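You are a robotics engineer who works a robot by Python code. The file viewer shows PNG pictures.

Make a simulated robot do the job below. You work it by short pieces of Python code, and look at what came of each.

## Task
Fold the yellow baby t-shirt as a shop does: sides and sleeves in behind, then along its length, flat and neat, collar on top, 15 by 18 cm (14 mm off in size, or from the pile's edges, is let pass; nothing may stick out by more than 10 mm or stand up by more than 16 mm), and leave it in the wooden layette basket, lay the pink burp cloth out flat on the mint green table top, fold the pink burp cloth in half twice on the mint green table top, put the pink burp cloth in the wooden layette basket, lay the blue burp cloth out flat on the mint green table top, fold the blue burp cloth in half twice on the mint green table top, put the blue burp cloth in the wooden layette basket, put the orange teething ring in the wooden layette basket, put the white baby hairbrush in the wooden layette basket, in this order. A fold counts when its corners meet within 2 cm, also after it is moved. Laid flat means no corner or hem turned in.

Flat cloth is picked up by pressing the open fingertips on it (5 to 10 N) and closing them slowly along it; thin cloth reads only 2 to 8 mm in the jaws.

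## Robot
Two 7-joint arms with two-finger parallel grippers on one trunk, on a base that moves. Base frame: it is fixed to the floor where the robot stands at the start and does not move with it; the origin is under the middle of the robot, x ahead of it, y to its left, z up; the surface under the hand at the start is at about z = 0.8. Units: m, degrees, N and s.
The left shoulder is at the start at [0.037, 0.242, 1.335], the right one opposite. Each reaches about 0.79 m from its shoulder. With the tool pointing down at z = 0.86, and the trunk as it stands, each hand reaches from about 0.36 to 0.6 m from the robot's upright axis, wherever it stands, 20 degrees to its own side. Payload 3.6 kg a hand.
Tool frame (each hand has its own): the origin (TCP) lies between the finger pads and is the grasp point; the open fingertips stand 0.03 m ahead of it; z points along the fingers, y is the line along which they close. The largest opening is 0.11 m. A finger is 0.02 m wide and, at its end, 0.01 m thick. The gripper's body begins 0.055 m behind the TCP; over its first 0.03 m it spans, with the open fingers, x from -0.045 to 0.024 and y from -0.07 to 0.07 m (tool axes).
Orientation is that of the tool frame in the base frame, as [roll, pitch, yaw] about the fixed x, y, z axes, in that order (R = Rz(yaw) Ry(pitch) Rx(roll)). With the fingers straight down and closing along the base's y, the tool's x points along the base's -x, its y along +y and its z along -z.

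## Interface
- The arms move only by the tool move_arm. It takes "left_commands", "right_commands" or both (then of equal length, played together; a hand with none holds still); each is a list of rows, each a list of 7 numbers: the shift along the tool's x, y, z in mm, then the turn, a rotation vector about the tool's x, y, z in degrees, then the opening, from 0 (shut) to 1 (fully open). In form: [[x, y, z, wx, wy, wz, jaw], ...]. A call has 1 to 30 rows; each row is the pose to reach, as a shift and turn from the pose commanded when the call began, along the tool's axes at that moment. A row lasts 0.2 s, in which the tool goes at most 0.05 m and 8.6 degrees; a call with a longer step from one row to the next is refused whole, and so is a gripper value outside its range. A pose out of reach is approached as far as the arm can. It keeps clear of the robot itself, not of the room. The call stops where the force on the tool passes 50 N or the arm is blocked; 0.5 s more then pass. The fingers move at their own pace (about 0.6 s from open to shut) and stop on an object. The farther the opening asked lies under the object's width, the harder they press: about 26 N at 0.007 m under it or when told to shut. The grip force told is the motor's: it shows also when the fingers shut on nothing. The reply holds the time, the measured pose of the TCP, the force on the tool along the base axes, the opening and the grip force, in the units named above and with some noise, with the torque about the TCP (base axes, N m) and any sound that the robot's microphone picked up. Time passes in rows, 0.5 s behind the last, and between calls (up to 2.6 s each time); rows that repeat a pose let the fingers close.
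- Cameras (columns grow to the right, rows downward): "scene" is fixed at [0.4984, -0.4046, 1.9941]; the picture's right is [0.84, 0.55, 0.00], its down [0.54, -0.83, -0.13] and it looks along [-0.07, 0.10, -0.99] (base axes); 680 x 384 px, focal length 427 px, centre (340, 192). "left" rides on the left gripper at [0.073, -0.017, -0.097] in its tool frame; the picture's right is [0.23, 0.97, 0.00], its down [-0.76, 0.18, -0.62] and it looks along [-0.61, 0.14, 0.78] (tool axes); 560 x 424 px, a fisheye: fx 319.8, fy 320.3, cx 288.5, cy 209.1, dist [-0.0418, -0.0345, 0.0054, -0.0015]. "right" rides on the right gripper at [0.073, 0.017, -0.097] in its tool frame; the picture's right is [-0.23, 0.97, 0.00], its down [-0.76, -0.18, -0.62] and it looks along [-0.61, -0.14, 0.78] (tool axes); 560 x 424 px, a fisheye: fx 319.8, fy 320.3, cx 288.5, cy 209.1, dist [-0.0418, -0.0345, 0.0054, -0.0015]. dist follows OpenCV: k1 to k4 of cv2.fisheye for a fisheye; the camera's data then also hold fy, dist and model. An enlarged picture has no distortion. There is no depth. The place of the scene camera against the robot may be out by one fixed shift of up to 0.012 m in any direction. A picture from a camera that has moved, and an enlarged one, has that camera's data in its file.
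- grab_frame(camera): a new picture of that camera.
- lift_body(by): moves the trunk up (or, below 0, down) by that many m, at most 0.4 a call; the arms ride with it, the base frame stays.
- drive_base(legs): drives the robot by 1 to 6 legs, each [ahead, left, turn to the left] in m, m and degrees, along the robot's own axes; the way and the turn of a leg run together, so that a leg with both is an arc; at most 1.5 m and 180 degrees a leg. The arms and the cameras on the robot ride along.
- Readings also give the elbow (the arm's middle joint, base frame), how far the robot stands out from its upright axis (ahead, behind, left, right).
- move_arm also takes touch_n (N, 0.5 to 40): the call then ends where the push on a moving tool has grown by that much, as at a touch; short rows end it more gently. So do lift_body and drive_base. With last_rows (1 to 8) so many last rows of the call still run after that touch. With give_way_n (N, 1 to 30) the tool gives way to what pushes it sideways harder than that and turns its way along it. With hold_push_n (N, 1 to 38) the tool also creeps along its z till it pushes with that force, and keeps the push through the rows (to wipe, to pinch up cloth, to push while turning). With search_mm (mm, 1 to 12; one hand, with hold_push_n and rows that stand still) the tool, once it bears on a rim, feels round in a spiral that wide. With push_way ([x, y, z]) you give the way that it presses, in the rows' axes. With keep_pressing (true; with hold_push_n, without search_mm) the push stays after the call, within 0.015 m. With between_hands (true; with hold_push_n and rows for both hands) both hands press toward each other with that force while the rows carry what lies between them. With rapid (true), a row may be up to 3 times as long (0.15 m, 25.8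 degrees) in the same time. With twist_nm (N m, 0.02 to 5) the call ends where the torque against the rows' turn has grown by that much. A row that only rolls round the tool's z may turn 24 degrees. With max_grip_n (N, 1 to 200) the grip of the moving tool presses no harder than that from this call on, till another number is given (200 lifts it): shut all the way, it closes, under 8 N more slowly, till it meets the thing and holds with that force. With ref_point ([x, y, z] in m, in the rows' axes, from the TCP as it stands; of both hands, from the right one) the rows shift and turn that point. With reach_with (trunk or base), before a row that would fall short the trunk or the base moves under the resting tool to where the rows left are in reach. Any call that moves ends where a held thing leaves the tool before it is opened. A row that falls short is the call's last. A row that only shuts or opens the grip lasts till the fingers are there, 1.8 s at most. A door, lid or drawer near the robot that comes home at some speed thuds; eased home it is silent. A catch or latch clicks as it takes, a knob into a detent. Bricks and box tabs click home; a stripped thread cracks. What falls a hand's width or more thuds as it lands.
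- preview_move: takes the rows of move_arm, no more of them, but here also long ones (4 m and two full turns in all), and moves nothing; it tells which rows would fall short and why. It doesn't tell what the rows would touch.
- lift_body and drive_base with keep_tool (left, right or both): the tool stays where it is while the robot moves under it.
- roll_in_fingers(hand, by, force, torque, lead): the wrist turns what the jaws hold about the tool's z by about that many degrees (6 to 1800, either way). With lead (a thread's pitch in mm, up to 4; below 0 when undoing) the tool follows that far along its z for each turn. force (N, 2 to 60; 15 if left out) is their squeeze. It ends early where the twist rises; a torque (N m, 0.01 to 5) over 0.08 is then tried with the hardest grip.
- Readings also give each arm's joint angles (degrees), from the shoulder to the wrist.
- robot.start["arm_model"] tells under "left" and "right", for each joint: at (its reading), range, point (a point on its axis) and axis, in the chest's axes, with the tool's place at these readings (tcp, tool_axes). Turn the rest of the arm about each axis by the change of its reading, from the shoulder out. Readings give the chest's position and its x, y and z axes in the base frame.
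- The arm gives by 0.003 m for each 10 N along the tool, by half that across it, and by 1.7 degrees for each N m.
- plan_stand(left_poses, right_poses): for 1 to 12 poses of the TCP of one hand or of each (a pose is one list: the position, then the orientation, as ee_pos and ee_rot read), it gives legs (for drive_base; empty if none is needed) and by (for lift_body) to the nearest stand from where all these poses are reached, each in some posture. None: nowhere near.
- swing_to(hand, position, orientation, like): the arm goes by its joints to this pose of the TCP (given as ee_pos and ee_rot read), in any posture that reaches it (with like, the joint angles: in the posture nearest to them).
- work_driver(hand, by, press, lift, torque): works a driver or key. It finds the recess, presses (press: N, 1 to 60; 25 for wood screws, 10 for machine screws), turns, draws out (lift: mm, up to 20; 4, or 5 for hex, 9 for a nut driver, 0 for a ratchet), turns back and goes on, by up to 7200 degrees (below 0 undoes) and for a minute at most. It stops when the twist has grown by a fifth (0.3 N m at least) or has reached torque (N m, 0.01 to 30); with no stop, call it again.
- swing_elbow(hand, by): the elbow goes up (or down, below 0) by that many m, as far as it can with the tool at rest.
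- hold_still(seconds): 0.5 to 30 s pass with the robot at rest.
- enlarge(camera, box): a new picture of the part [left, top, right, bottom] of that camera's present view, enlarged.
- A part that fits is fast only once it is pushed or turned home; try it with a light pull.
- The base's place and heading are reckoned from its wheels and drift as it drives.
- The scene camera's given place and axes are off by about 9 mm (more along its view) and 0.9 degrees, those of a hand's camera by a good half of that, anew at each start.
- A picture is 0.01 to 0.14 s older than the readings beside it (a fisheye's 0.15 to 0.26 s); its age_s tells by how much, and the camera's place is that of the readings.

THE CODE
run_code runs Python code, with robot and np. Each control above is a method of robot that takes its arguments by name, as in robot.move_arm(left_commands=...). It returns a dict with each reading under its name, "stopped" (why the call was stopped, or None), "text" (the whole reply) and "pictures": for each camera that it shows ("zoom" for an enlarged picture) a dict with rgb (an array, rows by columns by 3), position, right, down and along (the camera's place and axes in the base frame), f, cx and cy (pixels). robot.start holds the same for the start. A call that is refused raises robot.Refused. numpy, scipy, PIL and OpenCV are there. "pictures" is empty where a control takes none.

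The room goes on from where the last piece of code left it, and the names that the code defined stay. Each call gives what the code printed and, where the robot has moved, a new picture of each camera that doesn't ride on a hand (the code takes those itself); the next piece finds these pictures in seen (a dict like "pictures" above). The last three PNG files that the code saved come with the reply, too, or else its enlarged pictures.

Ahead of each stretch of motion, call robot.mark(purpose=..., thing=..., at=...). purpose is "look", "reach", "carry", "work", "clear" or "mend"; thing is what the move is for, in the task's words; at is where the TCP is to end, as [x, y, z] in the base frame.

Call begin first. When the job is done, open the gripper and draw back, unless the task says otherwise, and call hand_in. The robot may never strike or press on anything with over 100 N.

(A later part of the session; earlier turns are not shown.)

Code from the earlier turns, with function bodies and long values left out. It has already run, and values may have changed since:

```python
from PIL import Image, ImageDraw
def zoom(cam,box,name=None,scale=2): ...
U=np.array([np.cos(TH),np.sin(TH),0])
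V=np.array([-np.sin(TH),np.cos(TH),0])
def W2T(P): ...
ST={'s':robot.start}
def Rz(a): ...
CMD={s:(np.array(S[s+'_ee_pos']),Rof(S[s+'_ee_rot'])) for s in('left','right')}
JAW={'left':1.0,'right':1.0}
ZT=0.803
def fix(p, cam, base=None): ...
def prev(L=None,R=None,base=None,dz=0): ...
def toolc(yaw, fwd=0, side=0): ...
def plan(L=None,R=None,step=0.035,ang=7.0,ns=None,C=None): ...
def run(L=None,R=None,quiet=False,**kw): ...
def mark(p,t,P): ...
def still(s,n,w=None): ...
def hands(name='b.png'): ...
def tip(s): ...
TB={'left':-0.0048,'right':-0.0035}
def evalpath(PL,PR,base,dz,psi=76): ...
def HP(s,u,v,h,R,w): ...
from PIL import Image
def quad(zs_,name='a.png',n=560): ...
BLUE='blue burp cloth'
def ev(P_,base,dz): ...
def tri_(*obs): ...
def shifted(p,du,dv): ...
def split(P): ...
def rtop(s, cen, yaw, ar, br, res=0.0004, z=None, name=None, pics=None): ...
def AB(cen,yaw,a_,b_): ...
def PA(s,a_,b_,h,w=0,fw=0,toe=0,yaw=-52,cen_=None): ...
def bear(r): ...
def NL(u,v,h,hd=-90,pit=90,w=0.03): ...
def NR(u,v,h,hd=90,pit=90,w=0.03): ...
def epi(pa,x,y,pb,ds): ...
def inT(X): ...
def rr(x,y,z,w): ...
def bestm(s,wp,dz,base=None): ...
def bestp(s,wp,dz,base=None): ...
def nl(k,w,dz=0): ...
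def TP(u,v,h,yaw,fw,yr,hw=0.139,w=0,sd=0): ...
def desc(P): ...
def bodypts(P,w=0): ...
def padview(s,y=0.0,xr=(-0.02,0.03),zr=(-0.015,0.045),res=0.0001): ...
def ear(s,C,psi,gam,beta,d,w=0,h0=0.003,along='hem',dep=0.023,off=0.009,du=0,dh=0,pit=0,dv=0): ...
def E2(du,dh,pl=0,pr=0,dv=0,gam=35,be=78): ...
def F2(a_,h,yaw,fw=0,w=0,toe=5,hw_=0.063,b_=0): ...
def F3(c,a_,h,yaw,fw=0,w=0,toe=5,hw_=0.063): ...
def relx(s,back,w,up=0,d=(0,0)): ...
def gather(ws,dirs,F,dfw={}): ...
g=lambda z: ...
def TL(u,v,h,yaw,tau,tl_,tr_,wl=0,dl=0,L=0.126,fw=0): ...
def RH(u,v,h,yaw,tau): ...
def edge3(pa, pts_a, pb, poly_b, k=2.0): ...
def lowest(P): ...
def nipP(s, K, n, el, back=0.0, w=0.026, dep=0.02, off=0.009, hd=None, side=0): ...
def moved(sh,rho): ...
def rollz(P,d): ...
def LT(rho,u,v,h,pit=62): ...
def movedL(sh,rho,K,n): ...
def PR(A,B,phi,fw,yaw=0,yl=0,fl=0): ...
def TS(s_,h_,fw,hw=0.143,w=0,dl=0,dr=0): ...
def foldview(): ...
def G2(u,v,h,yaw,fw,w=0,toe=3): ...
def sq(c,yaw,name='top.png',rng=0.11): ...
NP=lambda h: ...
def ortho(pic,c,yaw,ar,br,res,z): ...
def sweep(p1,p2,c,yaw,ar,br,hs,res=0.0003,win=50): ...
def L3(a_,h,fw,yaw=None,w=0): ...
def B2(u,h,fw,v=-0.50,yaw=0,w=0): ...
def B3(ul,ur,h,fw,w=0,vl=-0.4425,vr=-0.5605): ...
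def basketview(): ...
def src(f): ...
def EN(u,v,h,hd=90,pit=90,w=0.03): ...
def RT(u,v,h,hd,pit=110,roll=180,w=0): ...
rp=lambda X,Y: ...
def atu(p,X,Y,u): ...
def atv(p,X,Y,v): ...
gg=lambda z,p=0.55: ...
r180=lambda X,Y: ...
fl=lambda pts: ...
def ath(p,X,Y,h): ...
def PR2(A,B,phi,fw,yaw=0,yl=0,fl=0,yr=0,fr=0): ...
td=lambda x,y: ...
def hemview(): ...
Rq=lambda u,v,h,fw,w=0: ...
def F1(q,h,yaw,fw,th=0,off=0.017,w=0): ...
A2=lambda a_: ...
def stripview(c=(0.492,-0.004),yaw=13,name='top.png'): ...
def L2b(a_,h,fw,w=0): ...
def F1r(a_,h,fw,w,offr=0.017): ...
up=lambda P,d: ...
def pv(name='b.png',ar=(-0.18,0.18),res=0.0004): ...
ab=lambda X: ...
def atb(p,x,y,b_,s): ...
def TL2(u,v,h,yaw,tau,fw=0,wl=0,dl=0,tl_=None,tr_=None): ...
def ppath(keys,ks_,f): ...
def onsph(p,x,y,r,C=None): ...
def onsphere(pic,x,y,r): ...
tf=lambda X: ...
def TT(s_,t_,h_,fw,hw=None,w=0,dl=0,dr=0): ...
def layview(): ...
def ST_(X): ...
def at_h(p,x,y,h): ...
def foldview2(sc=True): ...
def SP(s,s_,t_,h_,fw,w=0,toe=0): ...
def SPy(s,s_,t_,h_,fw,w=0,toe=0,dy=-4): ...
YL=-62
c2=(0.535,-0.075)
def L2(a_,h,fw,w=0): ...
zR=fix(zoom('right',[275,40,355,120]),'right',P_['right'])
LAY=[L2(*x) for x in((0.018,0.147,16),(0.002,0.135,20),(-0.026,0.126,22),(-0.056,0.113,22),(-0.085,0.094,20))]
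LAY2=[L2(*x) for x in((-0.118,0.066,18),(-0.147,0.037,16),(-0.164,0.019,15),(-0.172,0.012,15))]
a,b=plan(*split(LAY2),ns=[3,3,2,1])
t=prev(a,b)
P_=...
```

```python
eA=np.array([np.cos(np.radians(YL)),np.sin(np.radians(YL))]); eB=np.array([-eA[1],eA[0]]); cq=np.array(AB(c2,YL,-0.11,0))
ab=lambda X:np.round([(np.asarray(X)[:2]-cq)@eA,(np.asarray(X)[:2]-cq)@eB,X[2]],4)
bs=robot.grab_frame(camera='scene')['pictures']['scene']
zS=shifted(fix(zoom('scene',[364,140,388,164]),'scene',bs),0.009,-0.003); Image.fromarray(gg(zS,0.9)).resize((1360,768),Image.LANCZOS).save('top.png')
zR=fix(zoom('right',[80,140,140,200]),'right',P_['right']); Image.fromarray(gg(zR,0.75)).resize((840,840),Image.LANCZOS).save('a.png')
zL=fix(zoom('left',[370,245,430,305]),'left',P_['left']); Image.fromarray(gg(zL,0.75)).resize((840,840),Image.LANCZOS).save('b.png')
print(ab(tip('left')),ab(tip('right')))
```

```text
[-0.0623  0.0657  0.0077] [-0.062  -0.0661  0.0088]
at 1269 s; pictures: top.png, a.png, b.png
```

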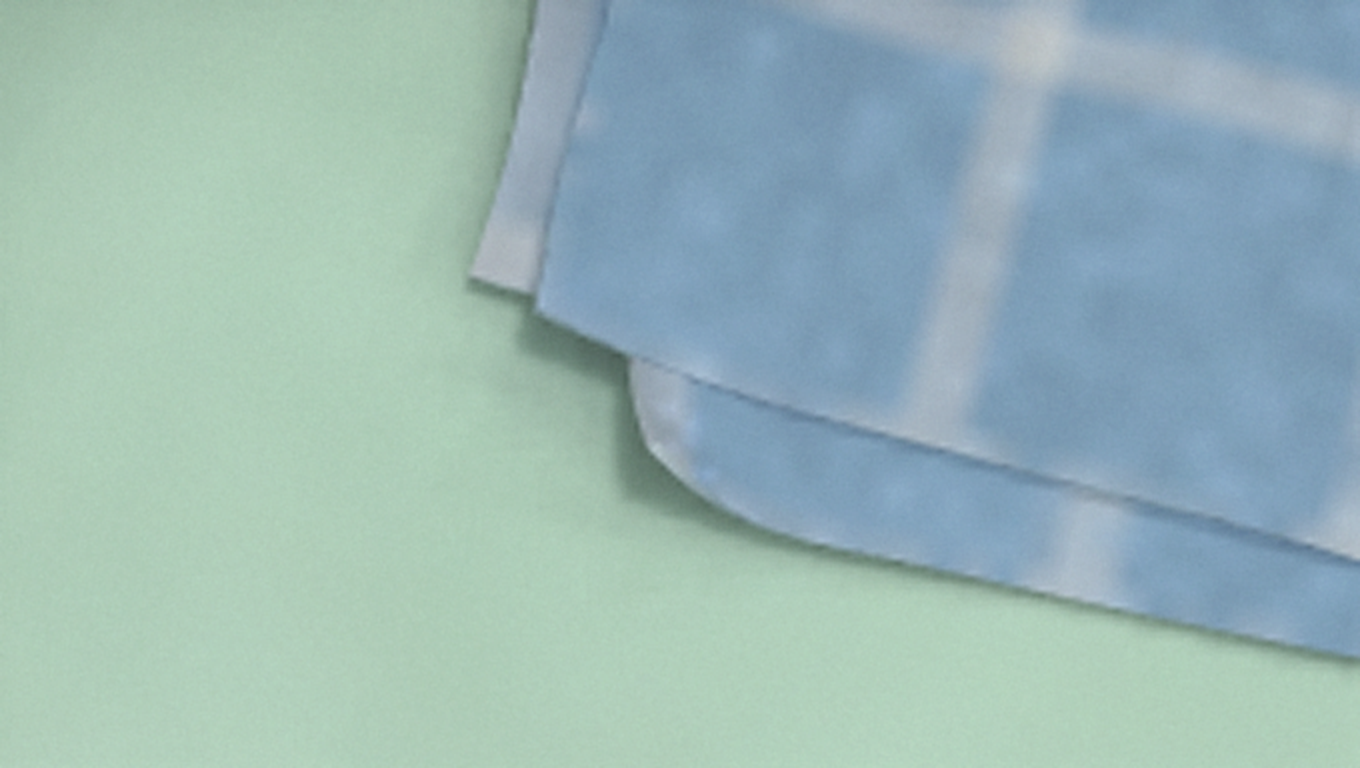

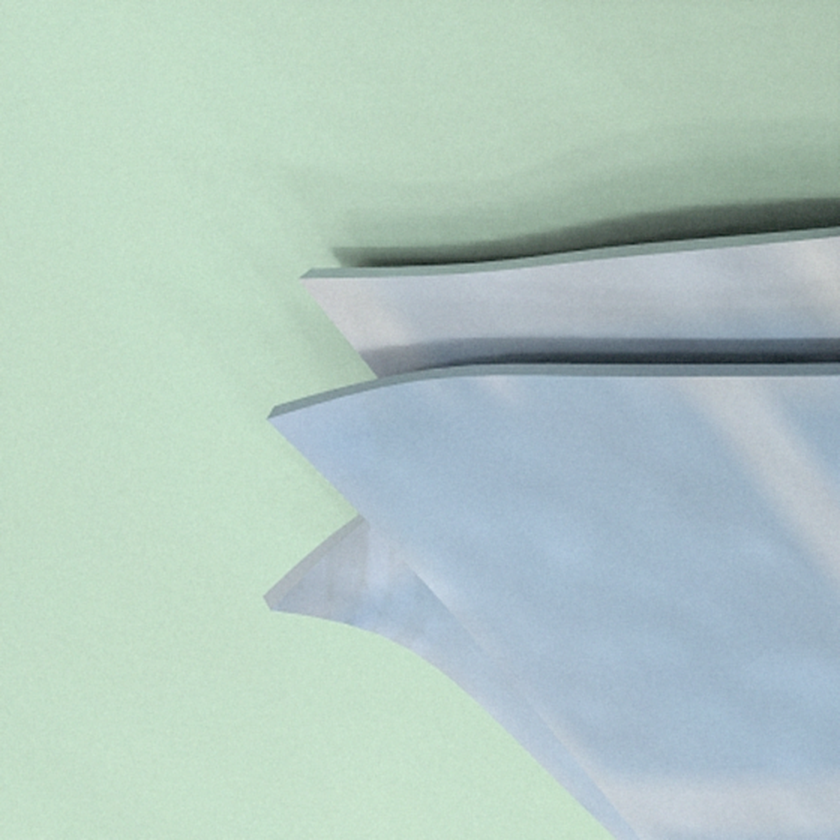

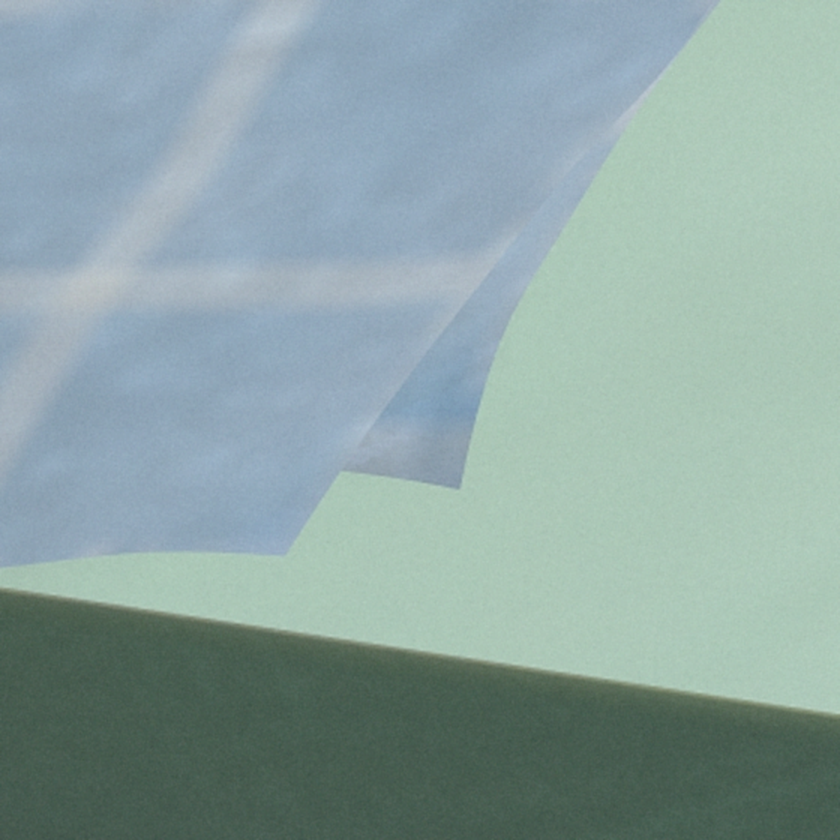

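```python
C_={}
for n_,s_,r_,l_ in(('ri',(470,276),(303,276),None),('fo',(535,312),(269,414),(287,554)),('fi',(650,448),(266,603),(461,489))):
    X,e=tri_((zS,s_[0]/2,s_[1]/2),(zR,r_[0]/1.5,r_[1]/1.5)); C_[n_]=X; print(n_,ab(X),e, '' if l_ is None else (ab(tri_((zL,l_[0]/1.5,l_[1]/1.5),(zR,r_[0]/1.5,r_[1]/1.5))[0]),ab(tri_((zL,l_[0]/1.5,l_[1]/1.5),(zS,s_[0]/2,s_[1]/2))[0])))
for p_,q_ in(('fi','ri'),('fi','fo'),('fo','ri')): print(p_,q_,np.linalg.norm(C_[p_]-C_[q_]).round(4),np.linalg.norm((C_[p_]-C_[q_])[:2]).round(4))
```

```text
ri [ 0.0623 -0.0785  0.0054] 0.0033 
fo [ 0.0653 -0.0723  0.0111] 0.0033 (array([ 0.072 , -0.073 ,  0.0059]), array([ 0.065 , -0.0679,  0.0084]))
fi [ 0.0753 -0.0596  0.0137] 0.0032 (array([ 0.0818, -0.0599,  0.0087]), array([ 0.0746, -0.0553,  0.0109]))
fi ri 0.0244 0.0229
fi fo 0.0164 0.0161
fo ri 0.009 0.0069
at 1269 s; pictures: none, as the robot has not moved
```

```python
ea=Rz(YL)@U; eb=Rz(YL)@V; cen=tuple(cq)
PRr=lambda a_,b_,h,w=0,fw=0,toe=3: PA('right',a_,b_,h,w,fw=fw,toe=toe,yaw=YL)
R_=[PRr(-0.067,-0.066,0.012,0.014,15),PRr(-0.074,-0.066,0.013,0.028,15),PRr(-0.084,-0.066,0.03,0.036,13),PRr(-0.07,-0.066,0.052,0.03,10),PRr(0.02,-0.052,0.05,0.012,8),PRr(0.084,-0.032,0.022,0,8,0)]
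_,b=plan(None,R_,ns=[1,1,2,2,3,3]); t=prev(None,b); e=evalpath([CMD['left']+(0,)]*len(b),b,None,0); print(t,e)
if t.startswith('every') and e[1]>0.012:
    mark('mend',BLUE,b[-1][0]); r=run(None,b); P_=hands('b.png')
    Image.fromarray(rtop('right',cen,YL,(-0.10,0.10),(-0.10,0.0),0.0002,z=ZT+TB['right']+0.003)).save('a.png'); sq(cq,YL)
```

```text
every row is in reach (6, np.float64(0.025), 79, np.float64(0.117))
t 1272.4 stopped: None
 left: tip uvh [0.5122 0.1081 0.0078] F [0.2, 0.2, -0.1] w 0.0042 g 5.4 q [  50   32  -40  100   99 -120  -68] elbow [0.27 0.33 0.94]
 right: tip uvh [ 0.4949 -0.0676  0.0179] F [-1.1, 0.2, 0.3] w 0.0 g 20.4 q [  99    5 -107   83  114  -94   80] elbow [ 0.39 -0.31  1.12]
 base [-0.005 -0.062] 0.1 chest z 1.1443
  ["right joints allow a turn about the tool's z of: [120.0, -260.0]"]
at 1272 s; pictures: scene, b.png, a.png, top.png
```

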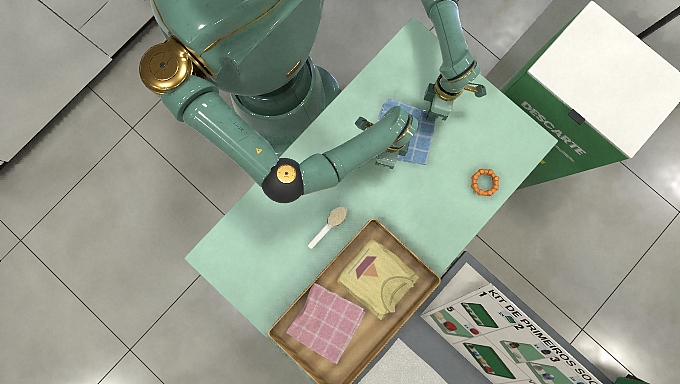

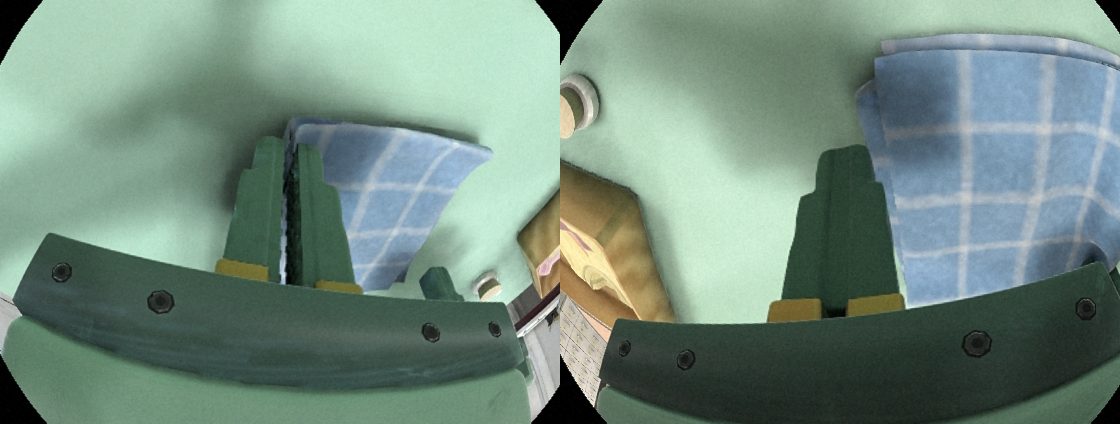

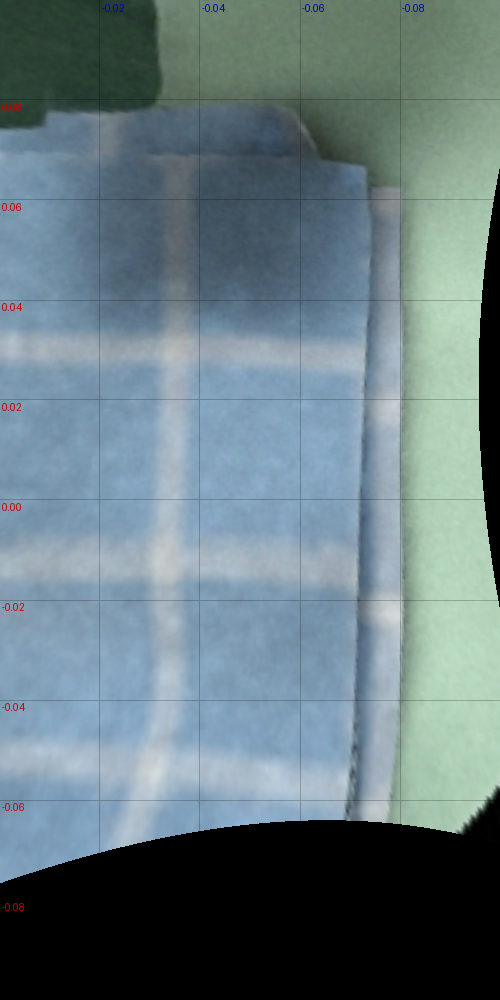

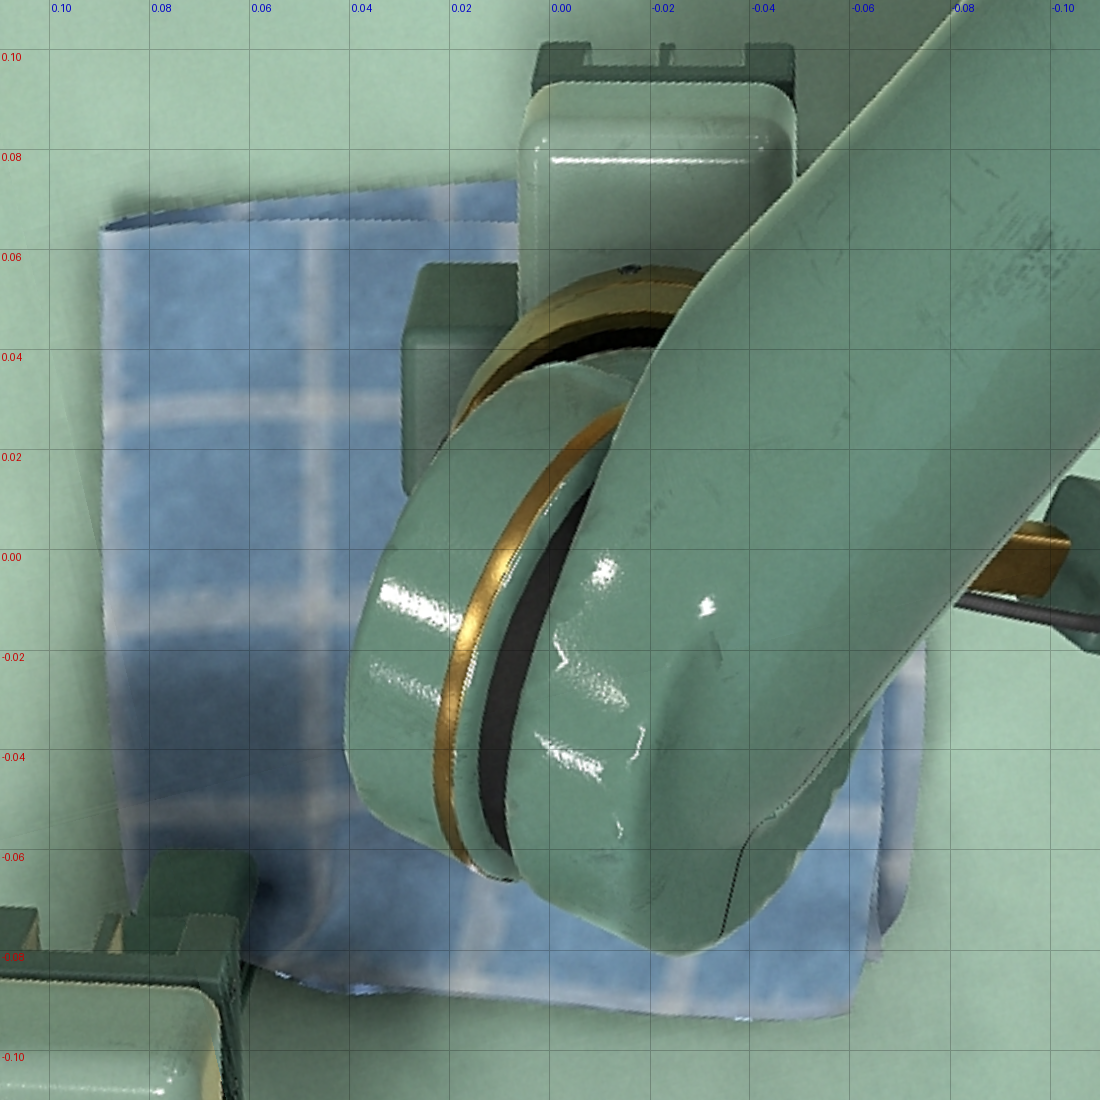

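```python
_,b=plan(None,[PRr(0.0815,-0.033,0.005,0,4,0)],ns=[2]); run(None,b,quiet=True)
r=run(None,still('right',3),hold_push_n=3)
p,R=CMD['right']; dd=-0.007*ea-0.012*eb
r=run(None,[(p+dd*x,R,0) for x in(0.2,0.45,0.7,0.9,1)],hold_push_n=3); P_=hands('b.png'); print(ab(tip('right')))
Image.fromarray(rtop('right',cen,YL,(-0.06,0.10),(-0.10,0.0),0.0002,z=ZT+TB['right']+0.004)).save('a.png'); sq(cq,YL)
```

```text
t 1274.3 stopped: None
 left: tip uvh [0.5122 0.108  0.0077] F [0.1, 0.3, -0.1] w 0.0042 g 5.0 q [  50   32  -40  100   99 -120  -68] elbow [0.27 0.33 0.94]
 right: tip uvh [ 0.4919 -0.0651 -0.0014] F [-1.1, 0.0, 0.5] w 0.0 g 20.4 q [  96    7 -106   82  112  -91   77] elbow [ 0.39 -0.31  1.11]
 base [-0.005 -0.062] 0.1 chest z 1.1443
  ["right joints allow a turn about the tool's z of: [120.0, -250.0]"]
t 1275.6 stopped: None
 left: tip uvh [0.5121 0.108  0.0077] F [0.1, 0.3, -0.1] w 0.0042 g 5.0 q [  50   32  -40  100   99 -120  -68] elbow [0.27 0.33 0.94]
 right: tip uvh [ 0.4788 -0.0649 -0.003 ] F [-0.3, 0.3, 1.9] w 0.0 g 20.9 q [  96    7 -106   86  111  -91   79] elbow [ 0.39 -0.32  1.11]
 base [-0.005 -0.062] 0.1 chest z 1.1443
  ["right joints allow a turn about the tool's z of: [120.0, -260.0]"]
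[ 0.0747 -0.0449 -0.003 ]
at 1276 s; pictures: scene, b.png, a.png, top.png
```

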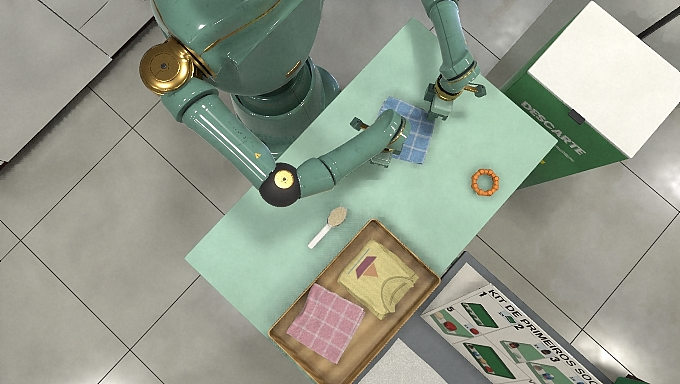

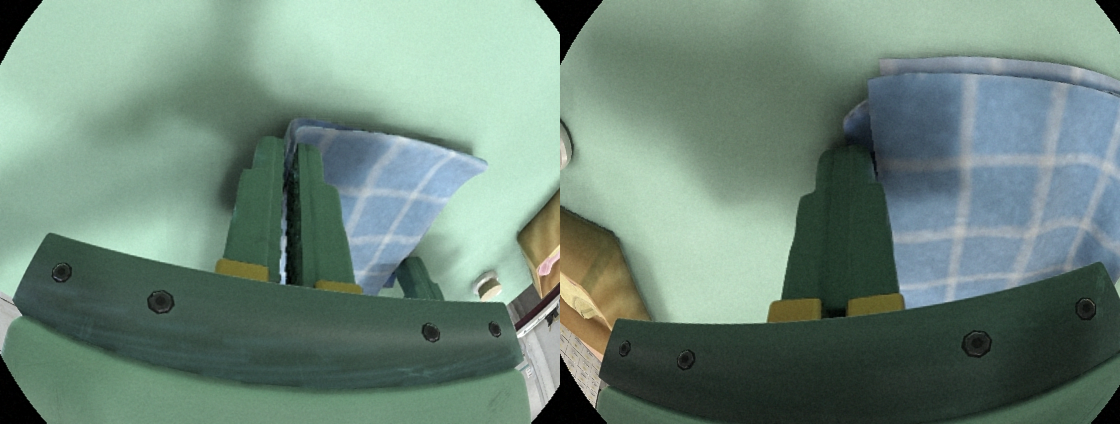

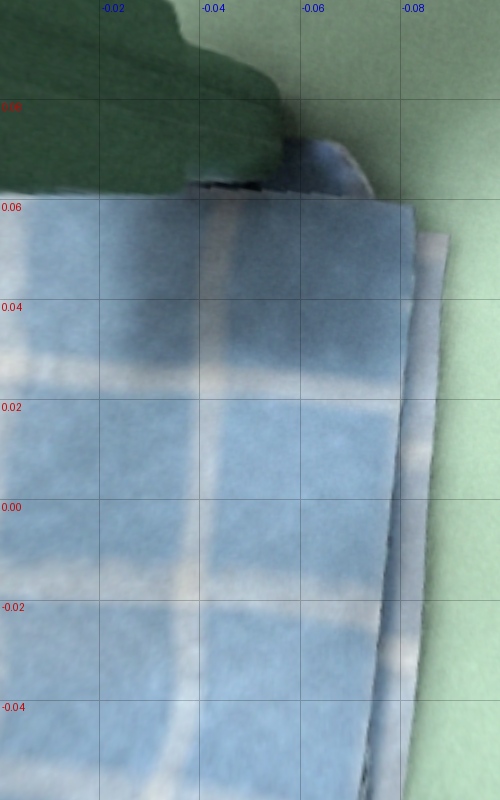

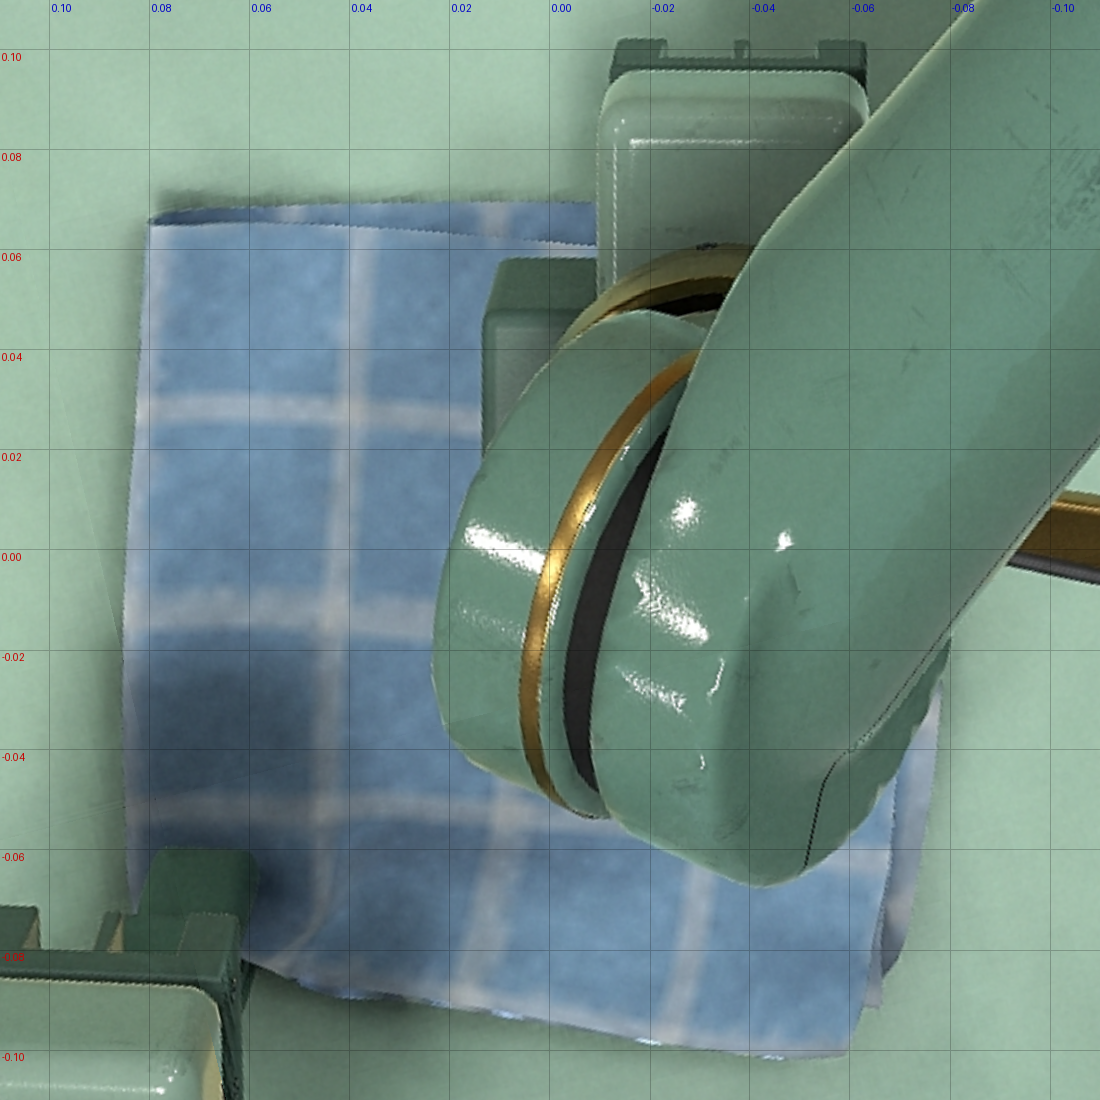

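```python
def PQ(a_,b_,h,w,yaw,fw=0,toe=0):
    q=cq+a_*eA+b_*eB; return HP('right',q[0],q[1],h,Rz(yaw)@toolc(90,fw,toe),w)
R_=[relx('right',0.008,0),PQ(0.074,-0.046,0.026,0.012,-52,3),PQ(0.064,-0.054,0.03,0.045,-20,1),PQ(0.059,-0.057,0.02,0.065,2.5)]
_,b=plan(None,R_,ns=[1,2,4,3],ang=8); t=prev(None,b); e=evalpath([CMD['left']+(0,)]*len(b),b,None,0); print(t,e)
def footprint(img,ar,br,res):
    im=Image.fromarray(img); d=ImageDraw.Draw(im); p,R=CMD['right']; w=ST['s']['right_width']; tp=p+0.03*R[:,2]
    for sg in(1,-1):
        pts=[ab(W2T(tp+R[:,0]*x+R[:,1]*sg*(w/2+y))) for x,y in((-0.01,0),(0.01,0),(0.01,0.01),(-0.01,0.01),(-0.01,0))]
        d.line([((br[1]-q[1])/res,(ar[1]-q[0])/res) for q in pts],fill=(255,0,0),width=1)
    return im
def cview(name='a.png',ar=(-0.02,0.10),br=(-0.115,0.005),res=0.00012,dz=0.004):
    footprint(rtop('right',cen,YL,ar,br,res,z=ZT+TB['right']+dz),ar,br,res).save(name)
if t.startswith('every') and e[1]>0.012:
    mark('mend',BLUE,b[-1][0]); r=run(None,b); P_=hands('b.png'); cview(); sq(cq,YL)
```

```text
every row is in reach (32, np.float64(0.039), 86, np.float64(0.197))
t 1278.0 stopped: None
 left: tip uvh [0.5122 0.108  0.0078] F [-0.1, 0.5, -0.1] w 0.0042 g 5.3 q [  50   32  -40  100   99 -120  -68] elbow [0.27 0.33 0.94]
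 right: tip uvh [ 0.4598 -0.0568  0.0155] F [-1.0, 0.0, 0.5] w 0.065 g 0.1 q [ 91  11 -97  92 110 -98  19] elbow [ 0.39 -0.33  1.09]
 base [-0.005 -0.062] 0.1 chest z 1.1443
  ["right joints allow a turn about the tool's z of: [190.0, -200.0]"]
at 1278 s; pictures: scene, b.png, a.png, top.png
```

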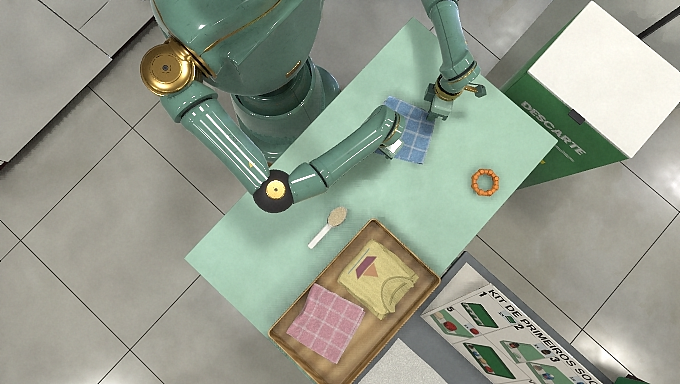

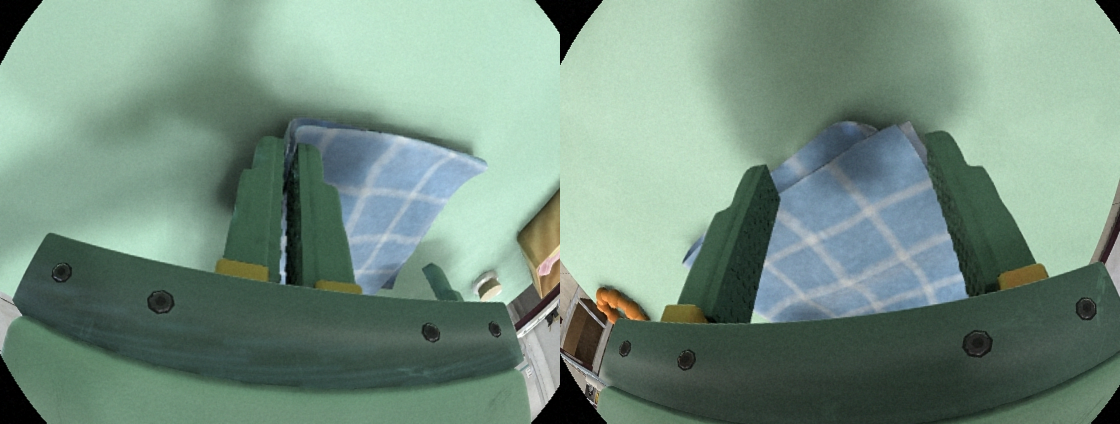

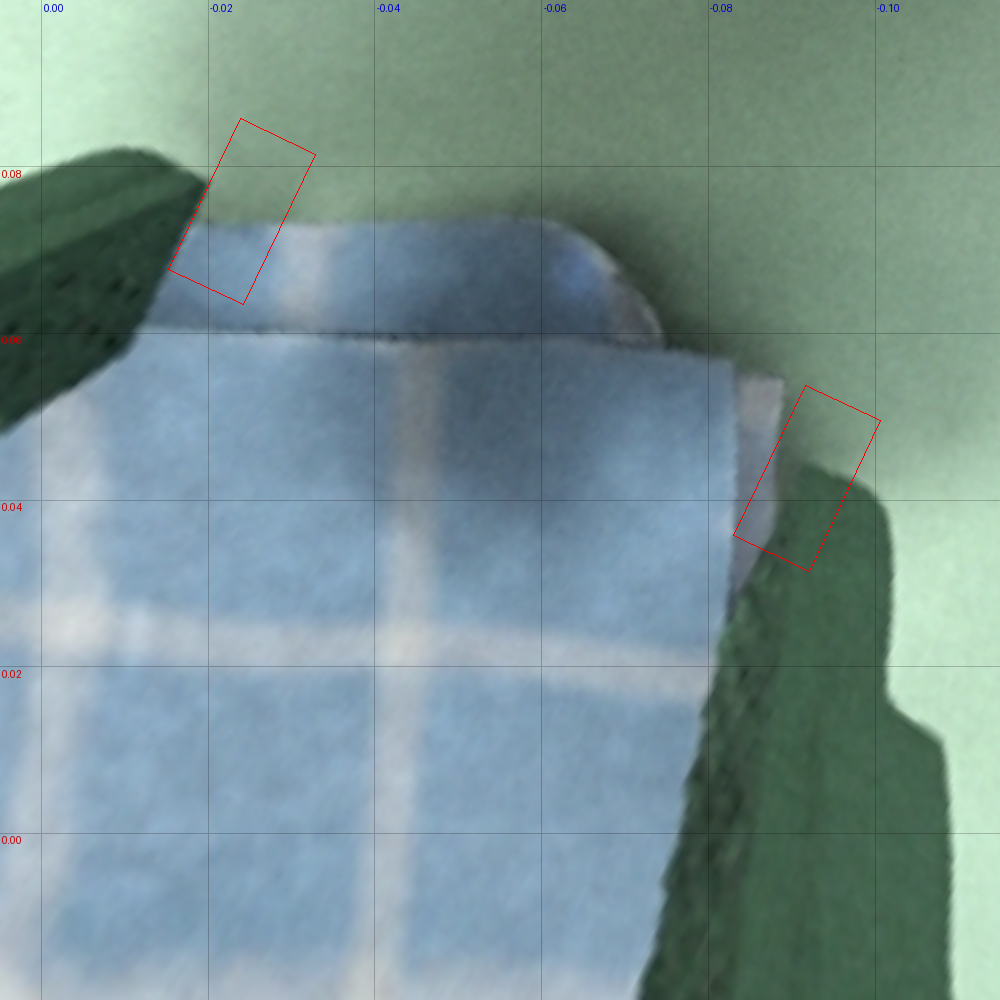

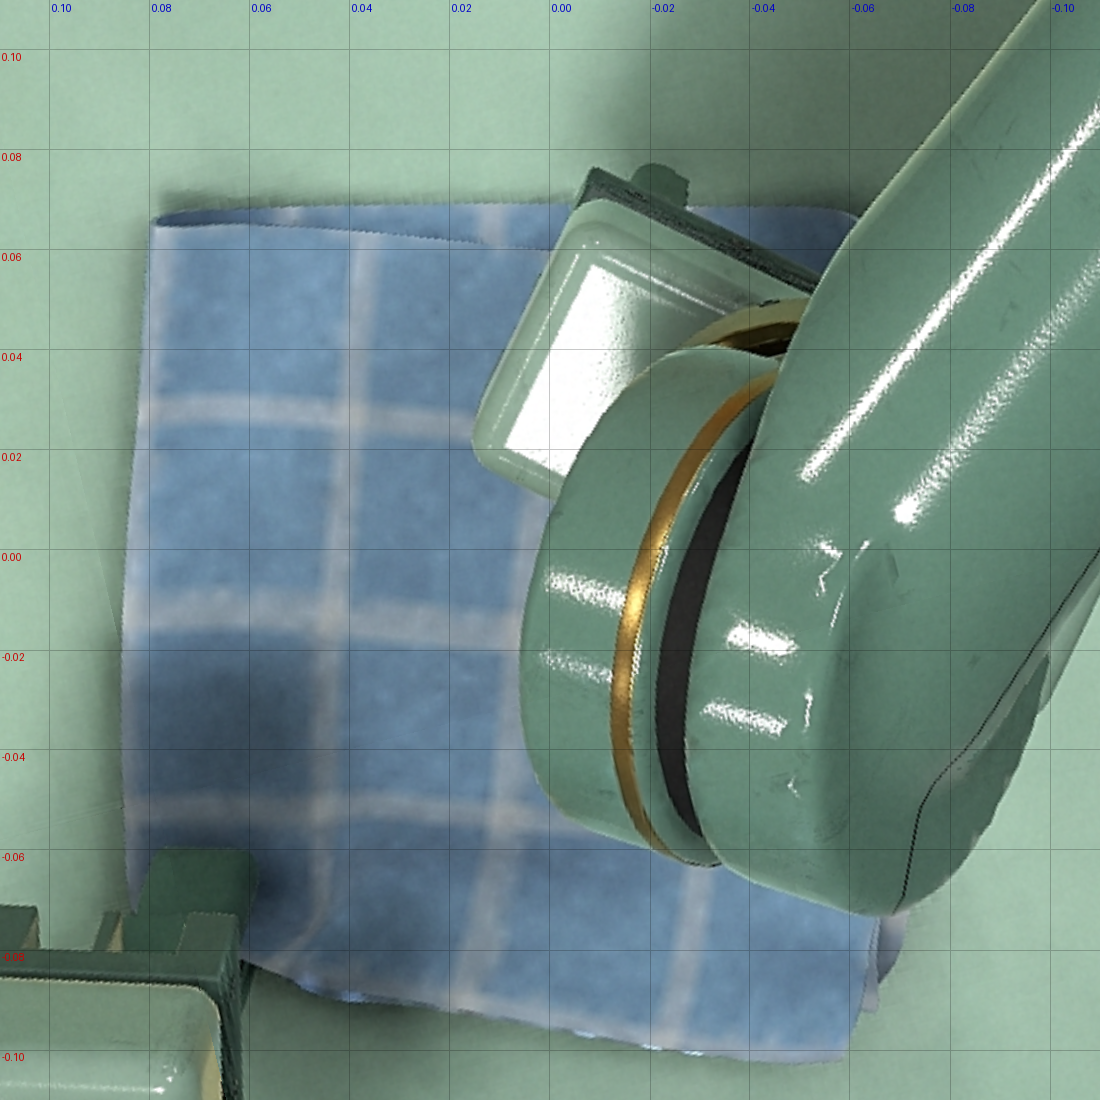

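```python
ea=Rz(2.5)@U; eb=Rz(2.5)@V
tq0={s:np.array(ST['s'][s+'_ft_torque']) for s in('left','right')}
_,b=plan(None,[PQ(0.0598,-0.0556,0.012,0.061,2.5,0.2),PQ(0.0598,-0.0556,0.003,0.061,2.5,0.2)],ns=[1,1]); run(None,b,quiet=True)
r=run(None,still('right',5),hold_push_n=7); bear(r); P_=hands('b.png'); cview()
```

```text
t 1280.0 stopped: None
 left: tip uvh [0.5118 0.1078 0.0078] F [-0.2, 0.4, -0.1] w 0.0042 g 5.2 q [  50   32  -40  100   99 -120  -68] elbow [0.27 0.33 0.94]
 right: tip uvh [ 0.4628 -0.0564 -0.002 ] F [-1.2, -0.4, 6.4] w 0.0611 g 0.3 q [ 89  10 -97  89 108 -97  17] elbow [ 0.39 -0.33  1.07]
 base [-0.005 -0.062] 0.1 chest z 1.1444
  ["right joints allow a turn about the tool's z of: [180.0, -190.0]"]
left load at a=0.0236 of +-0.004
right load at a=-0.0208 of +-0.033
at 1280 s; pictures: scene, b.png, a.png
```

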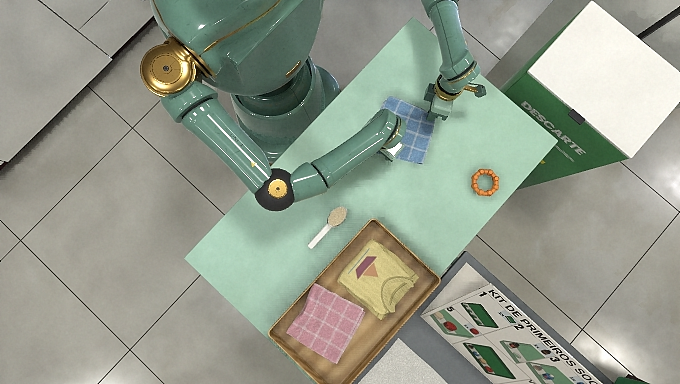

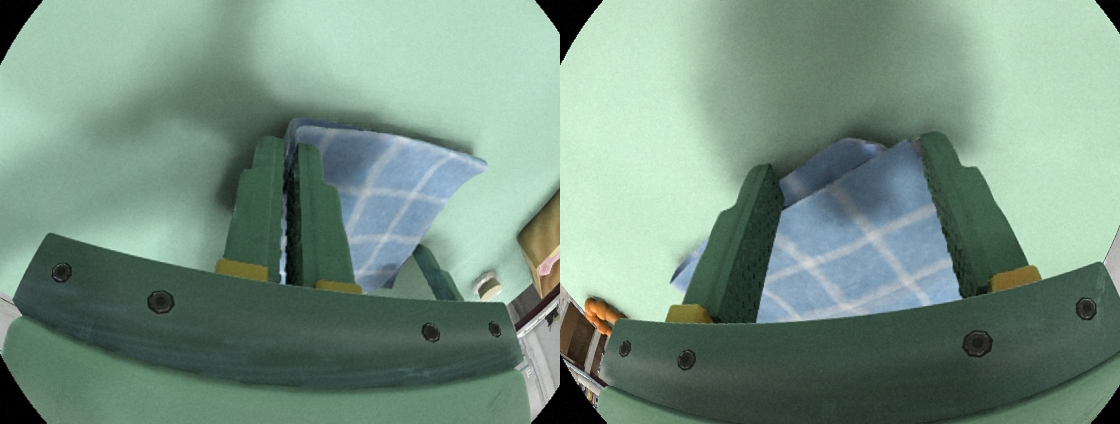

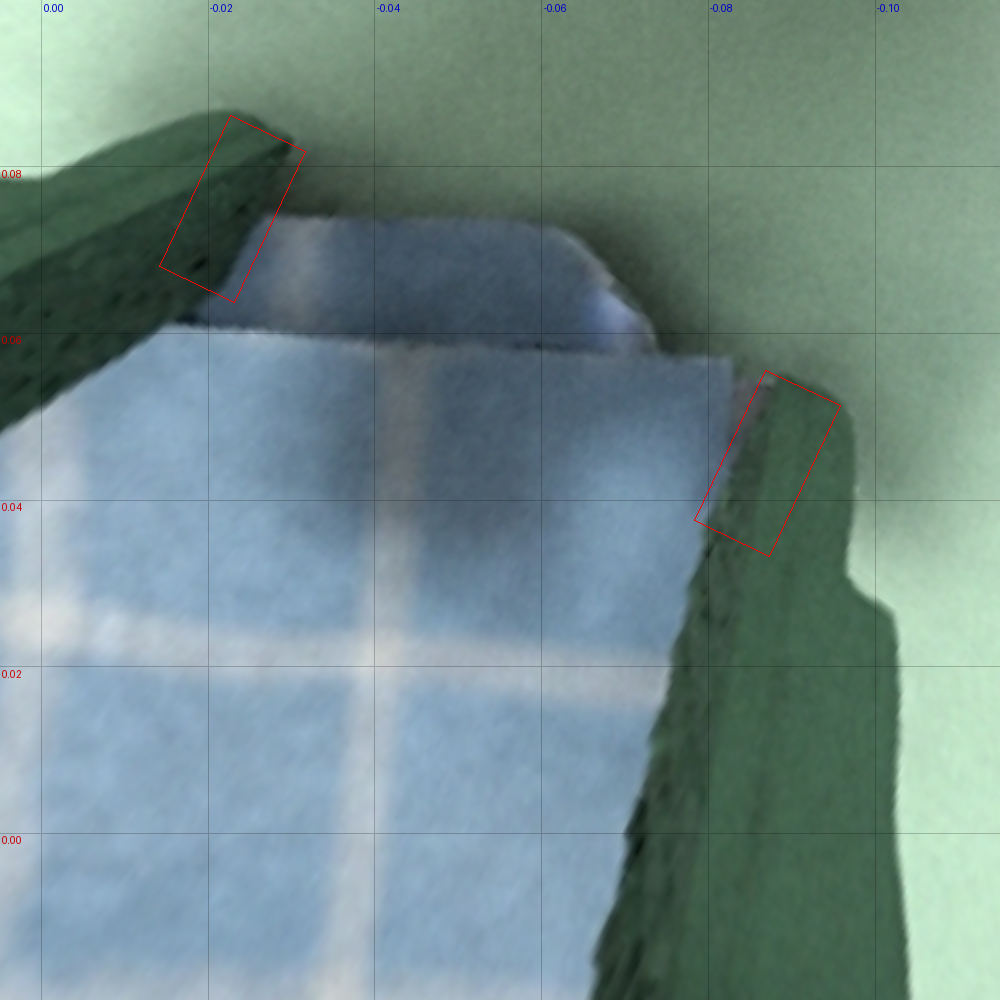

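```python
JAW['right']=0.061/0.11
r=gather([0.057,0.052,0.047],{'right':-ea},7,{'right':-0.35}); bear(r); P_=hands('b.png'); cview(); sq(cq,YL)
```

```text
t 1281.2 stopped: None
 left: tip uvh [0.512  0.108  0.0078] F [0.1, 0.3, -0.2] w 0.0042 g 5.1 q [  50   32  -40  100   99 -120  -68] elbow [0.27 0.33 0.94]
 right: tip uvh [ 0.4557 -0.0568 -0.0021] F [0.1, 0.4, 6.3] w 0.0458 g 0.1 q [ 89  11 -98  90 108 -96  18] elbow [ 0.39 -0.33  1.07]
 base [-0.005 -0.062] 0.1 chest z 1.1444
  ["right joints allow a turn about the tool's z of: [180.0, -200.0]"]
left load at a=-0.0365 of +-0.004
right load at a=-0.0144 of +-0.025
at 1281 s; pictures: scene, b.png, a.png, top.png
```

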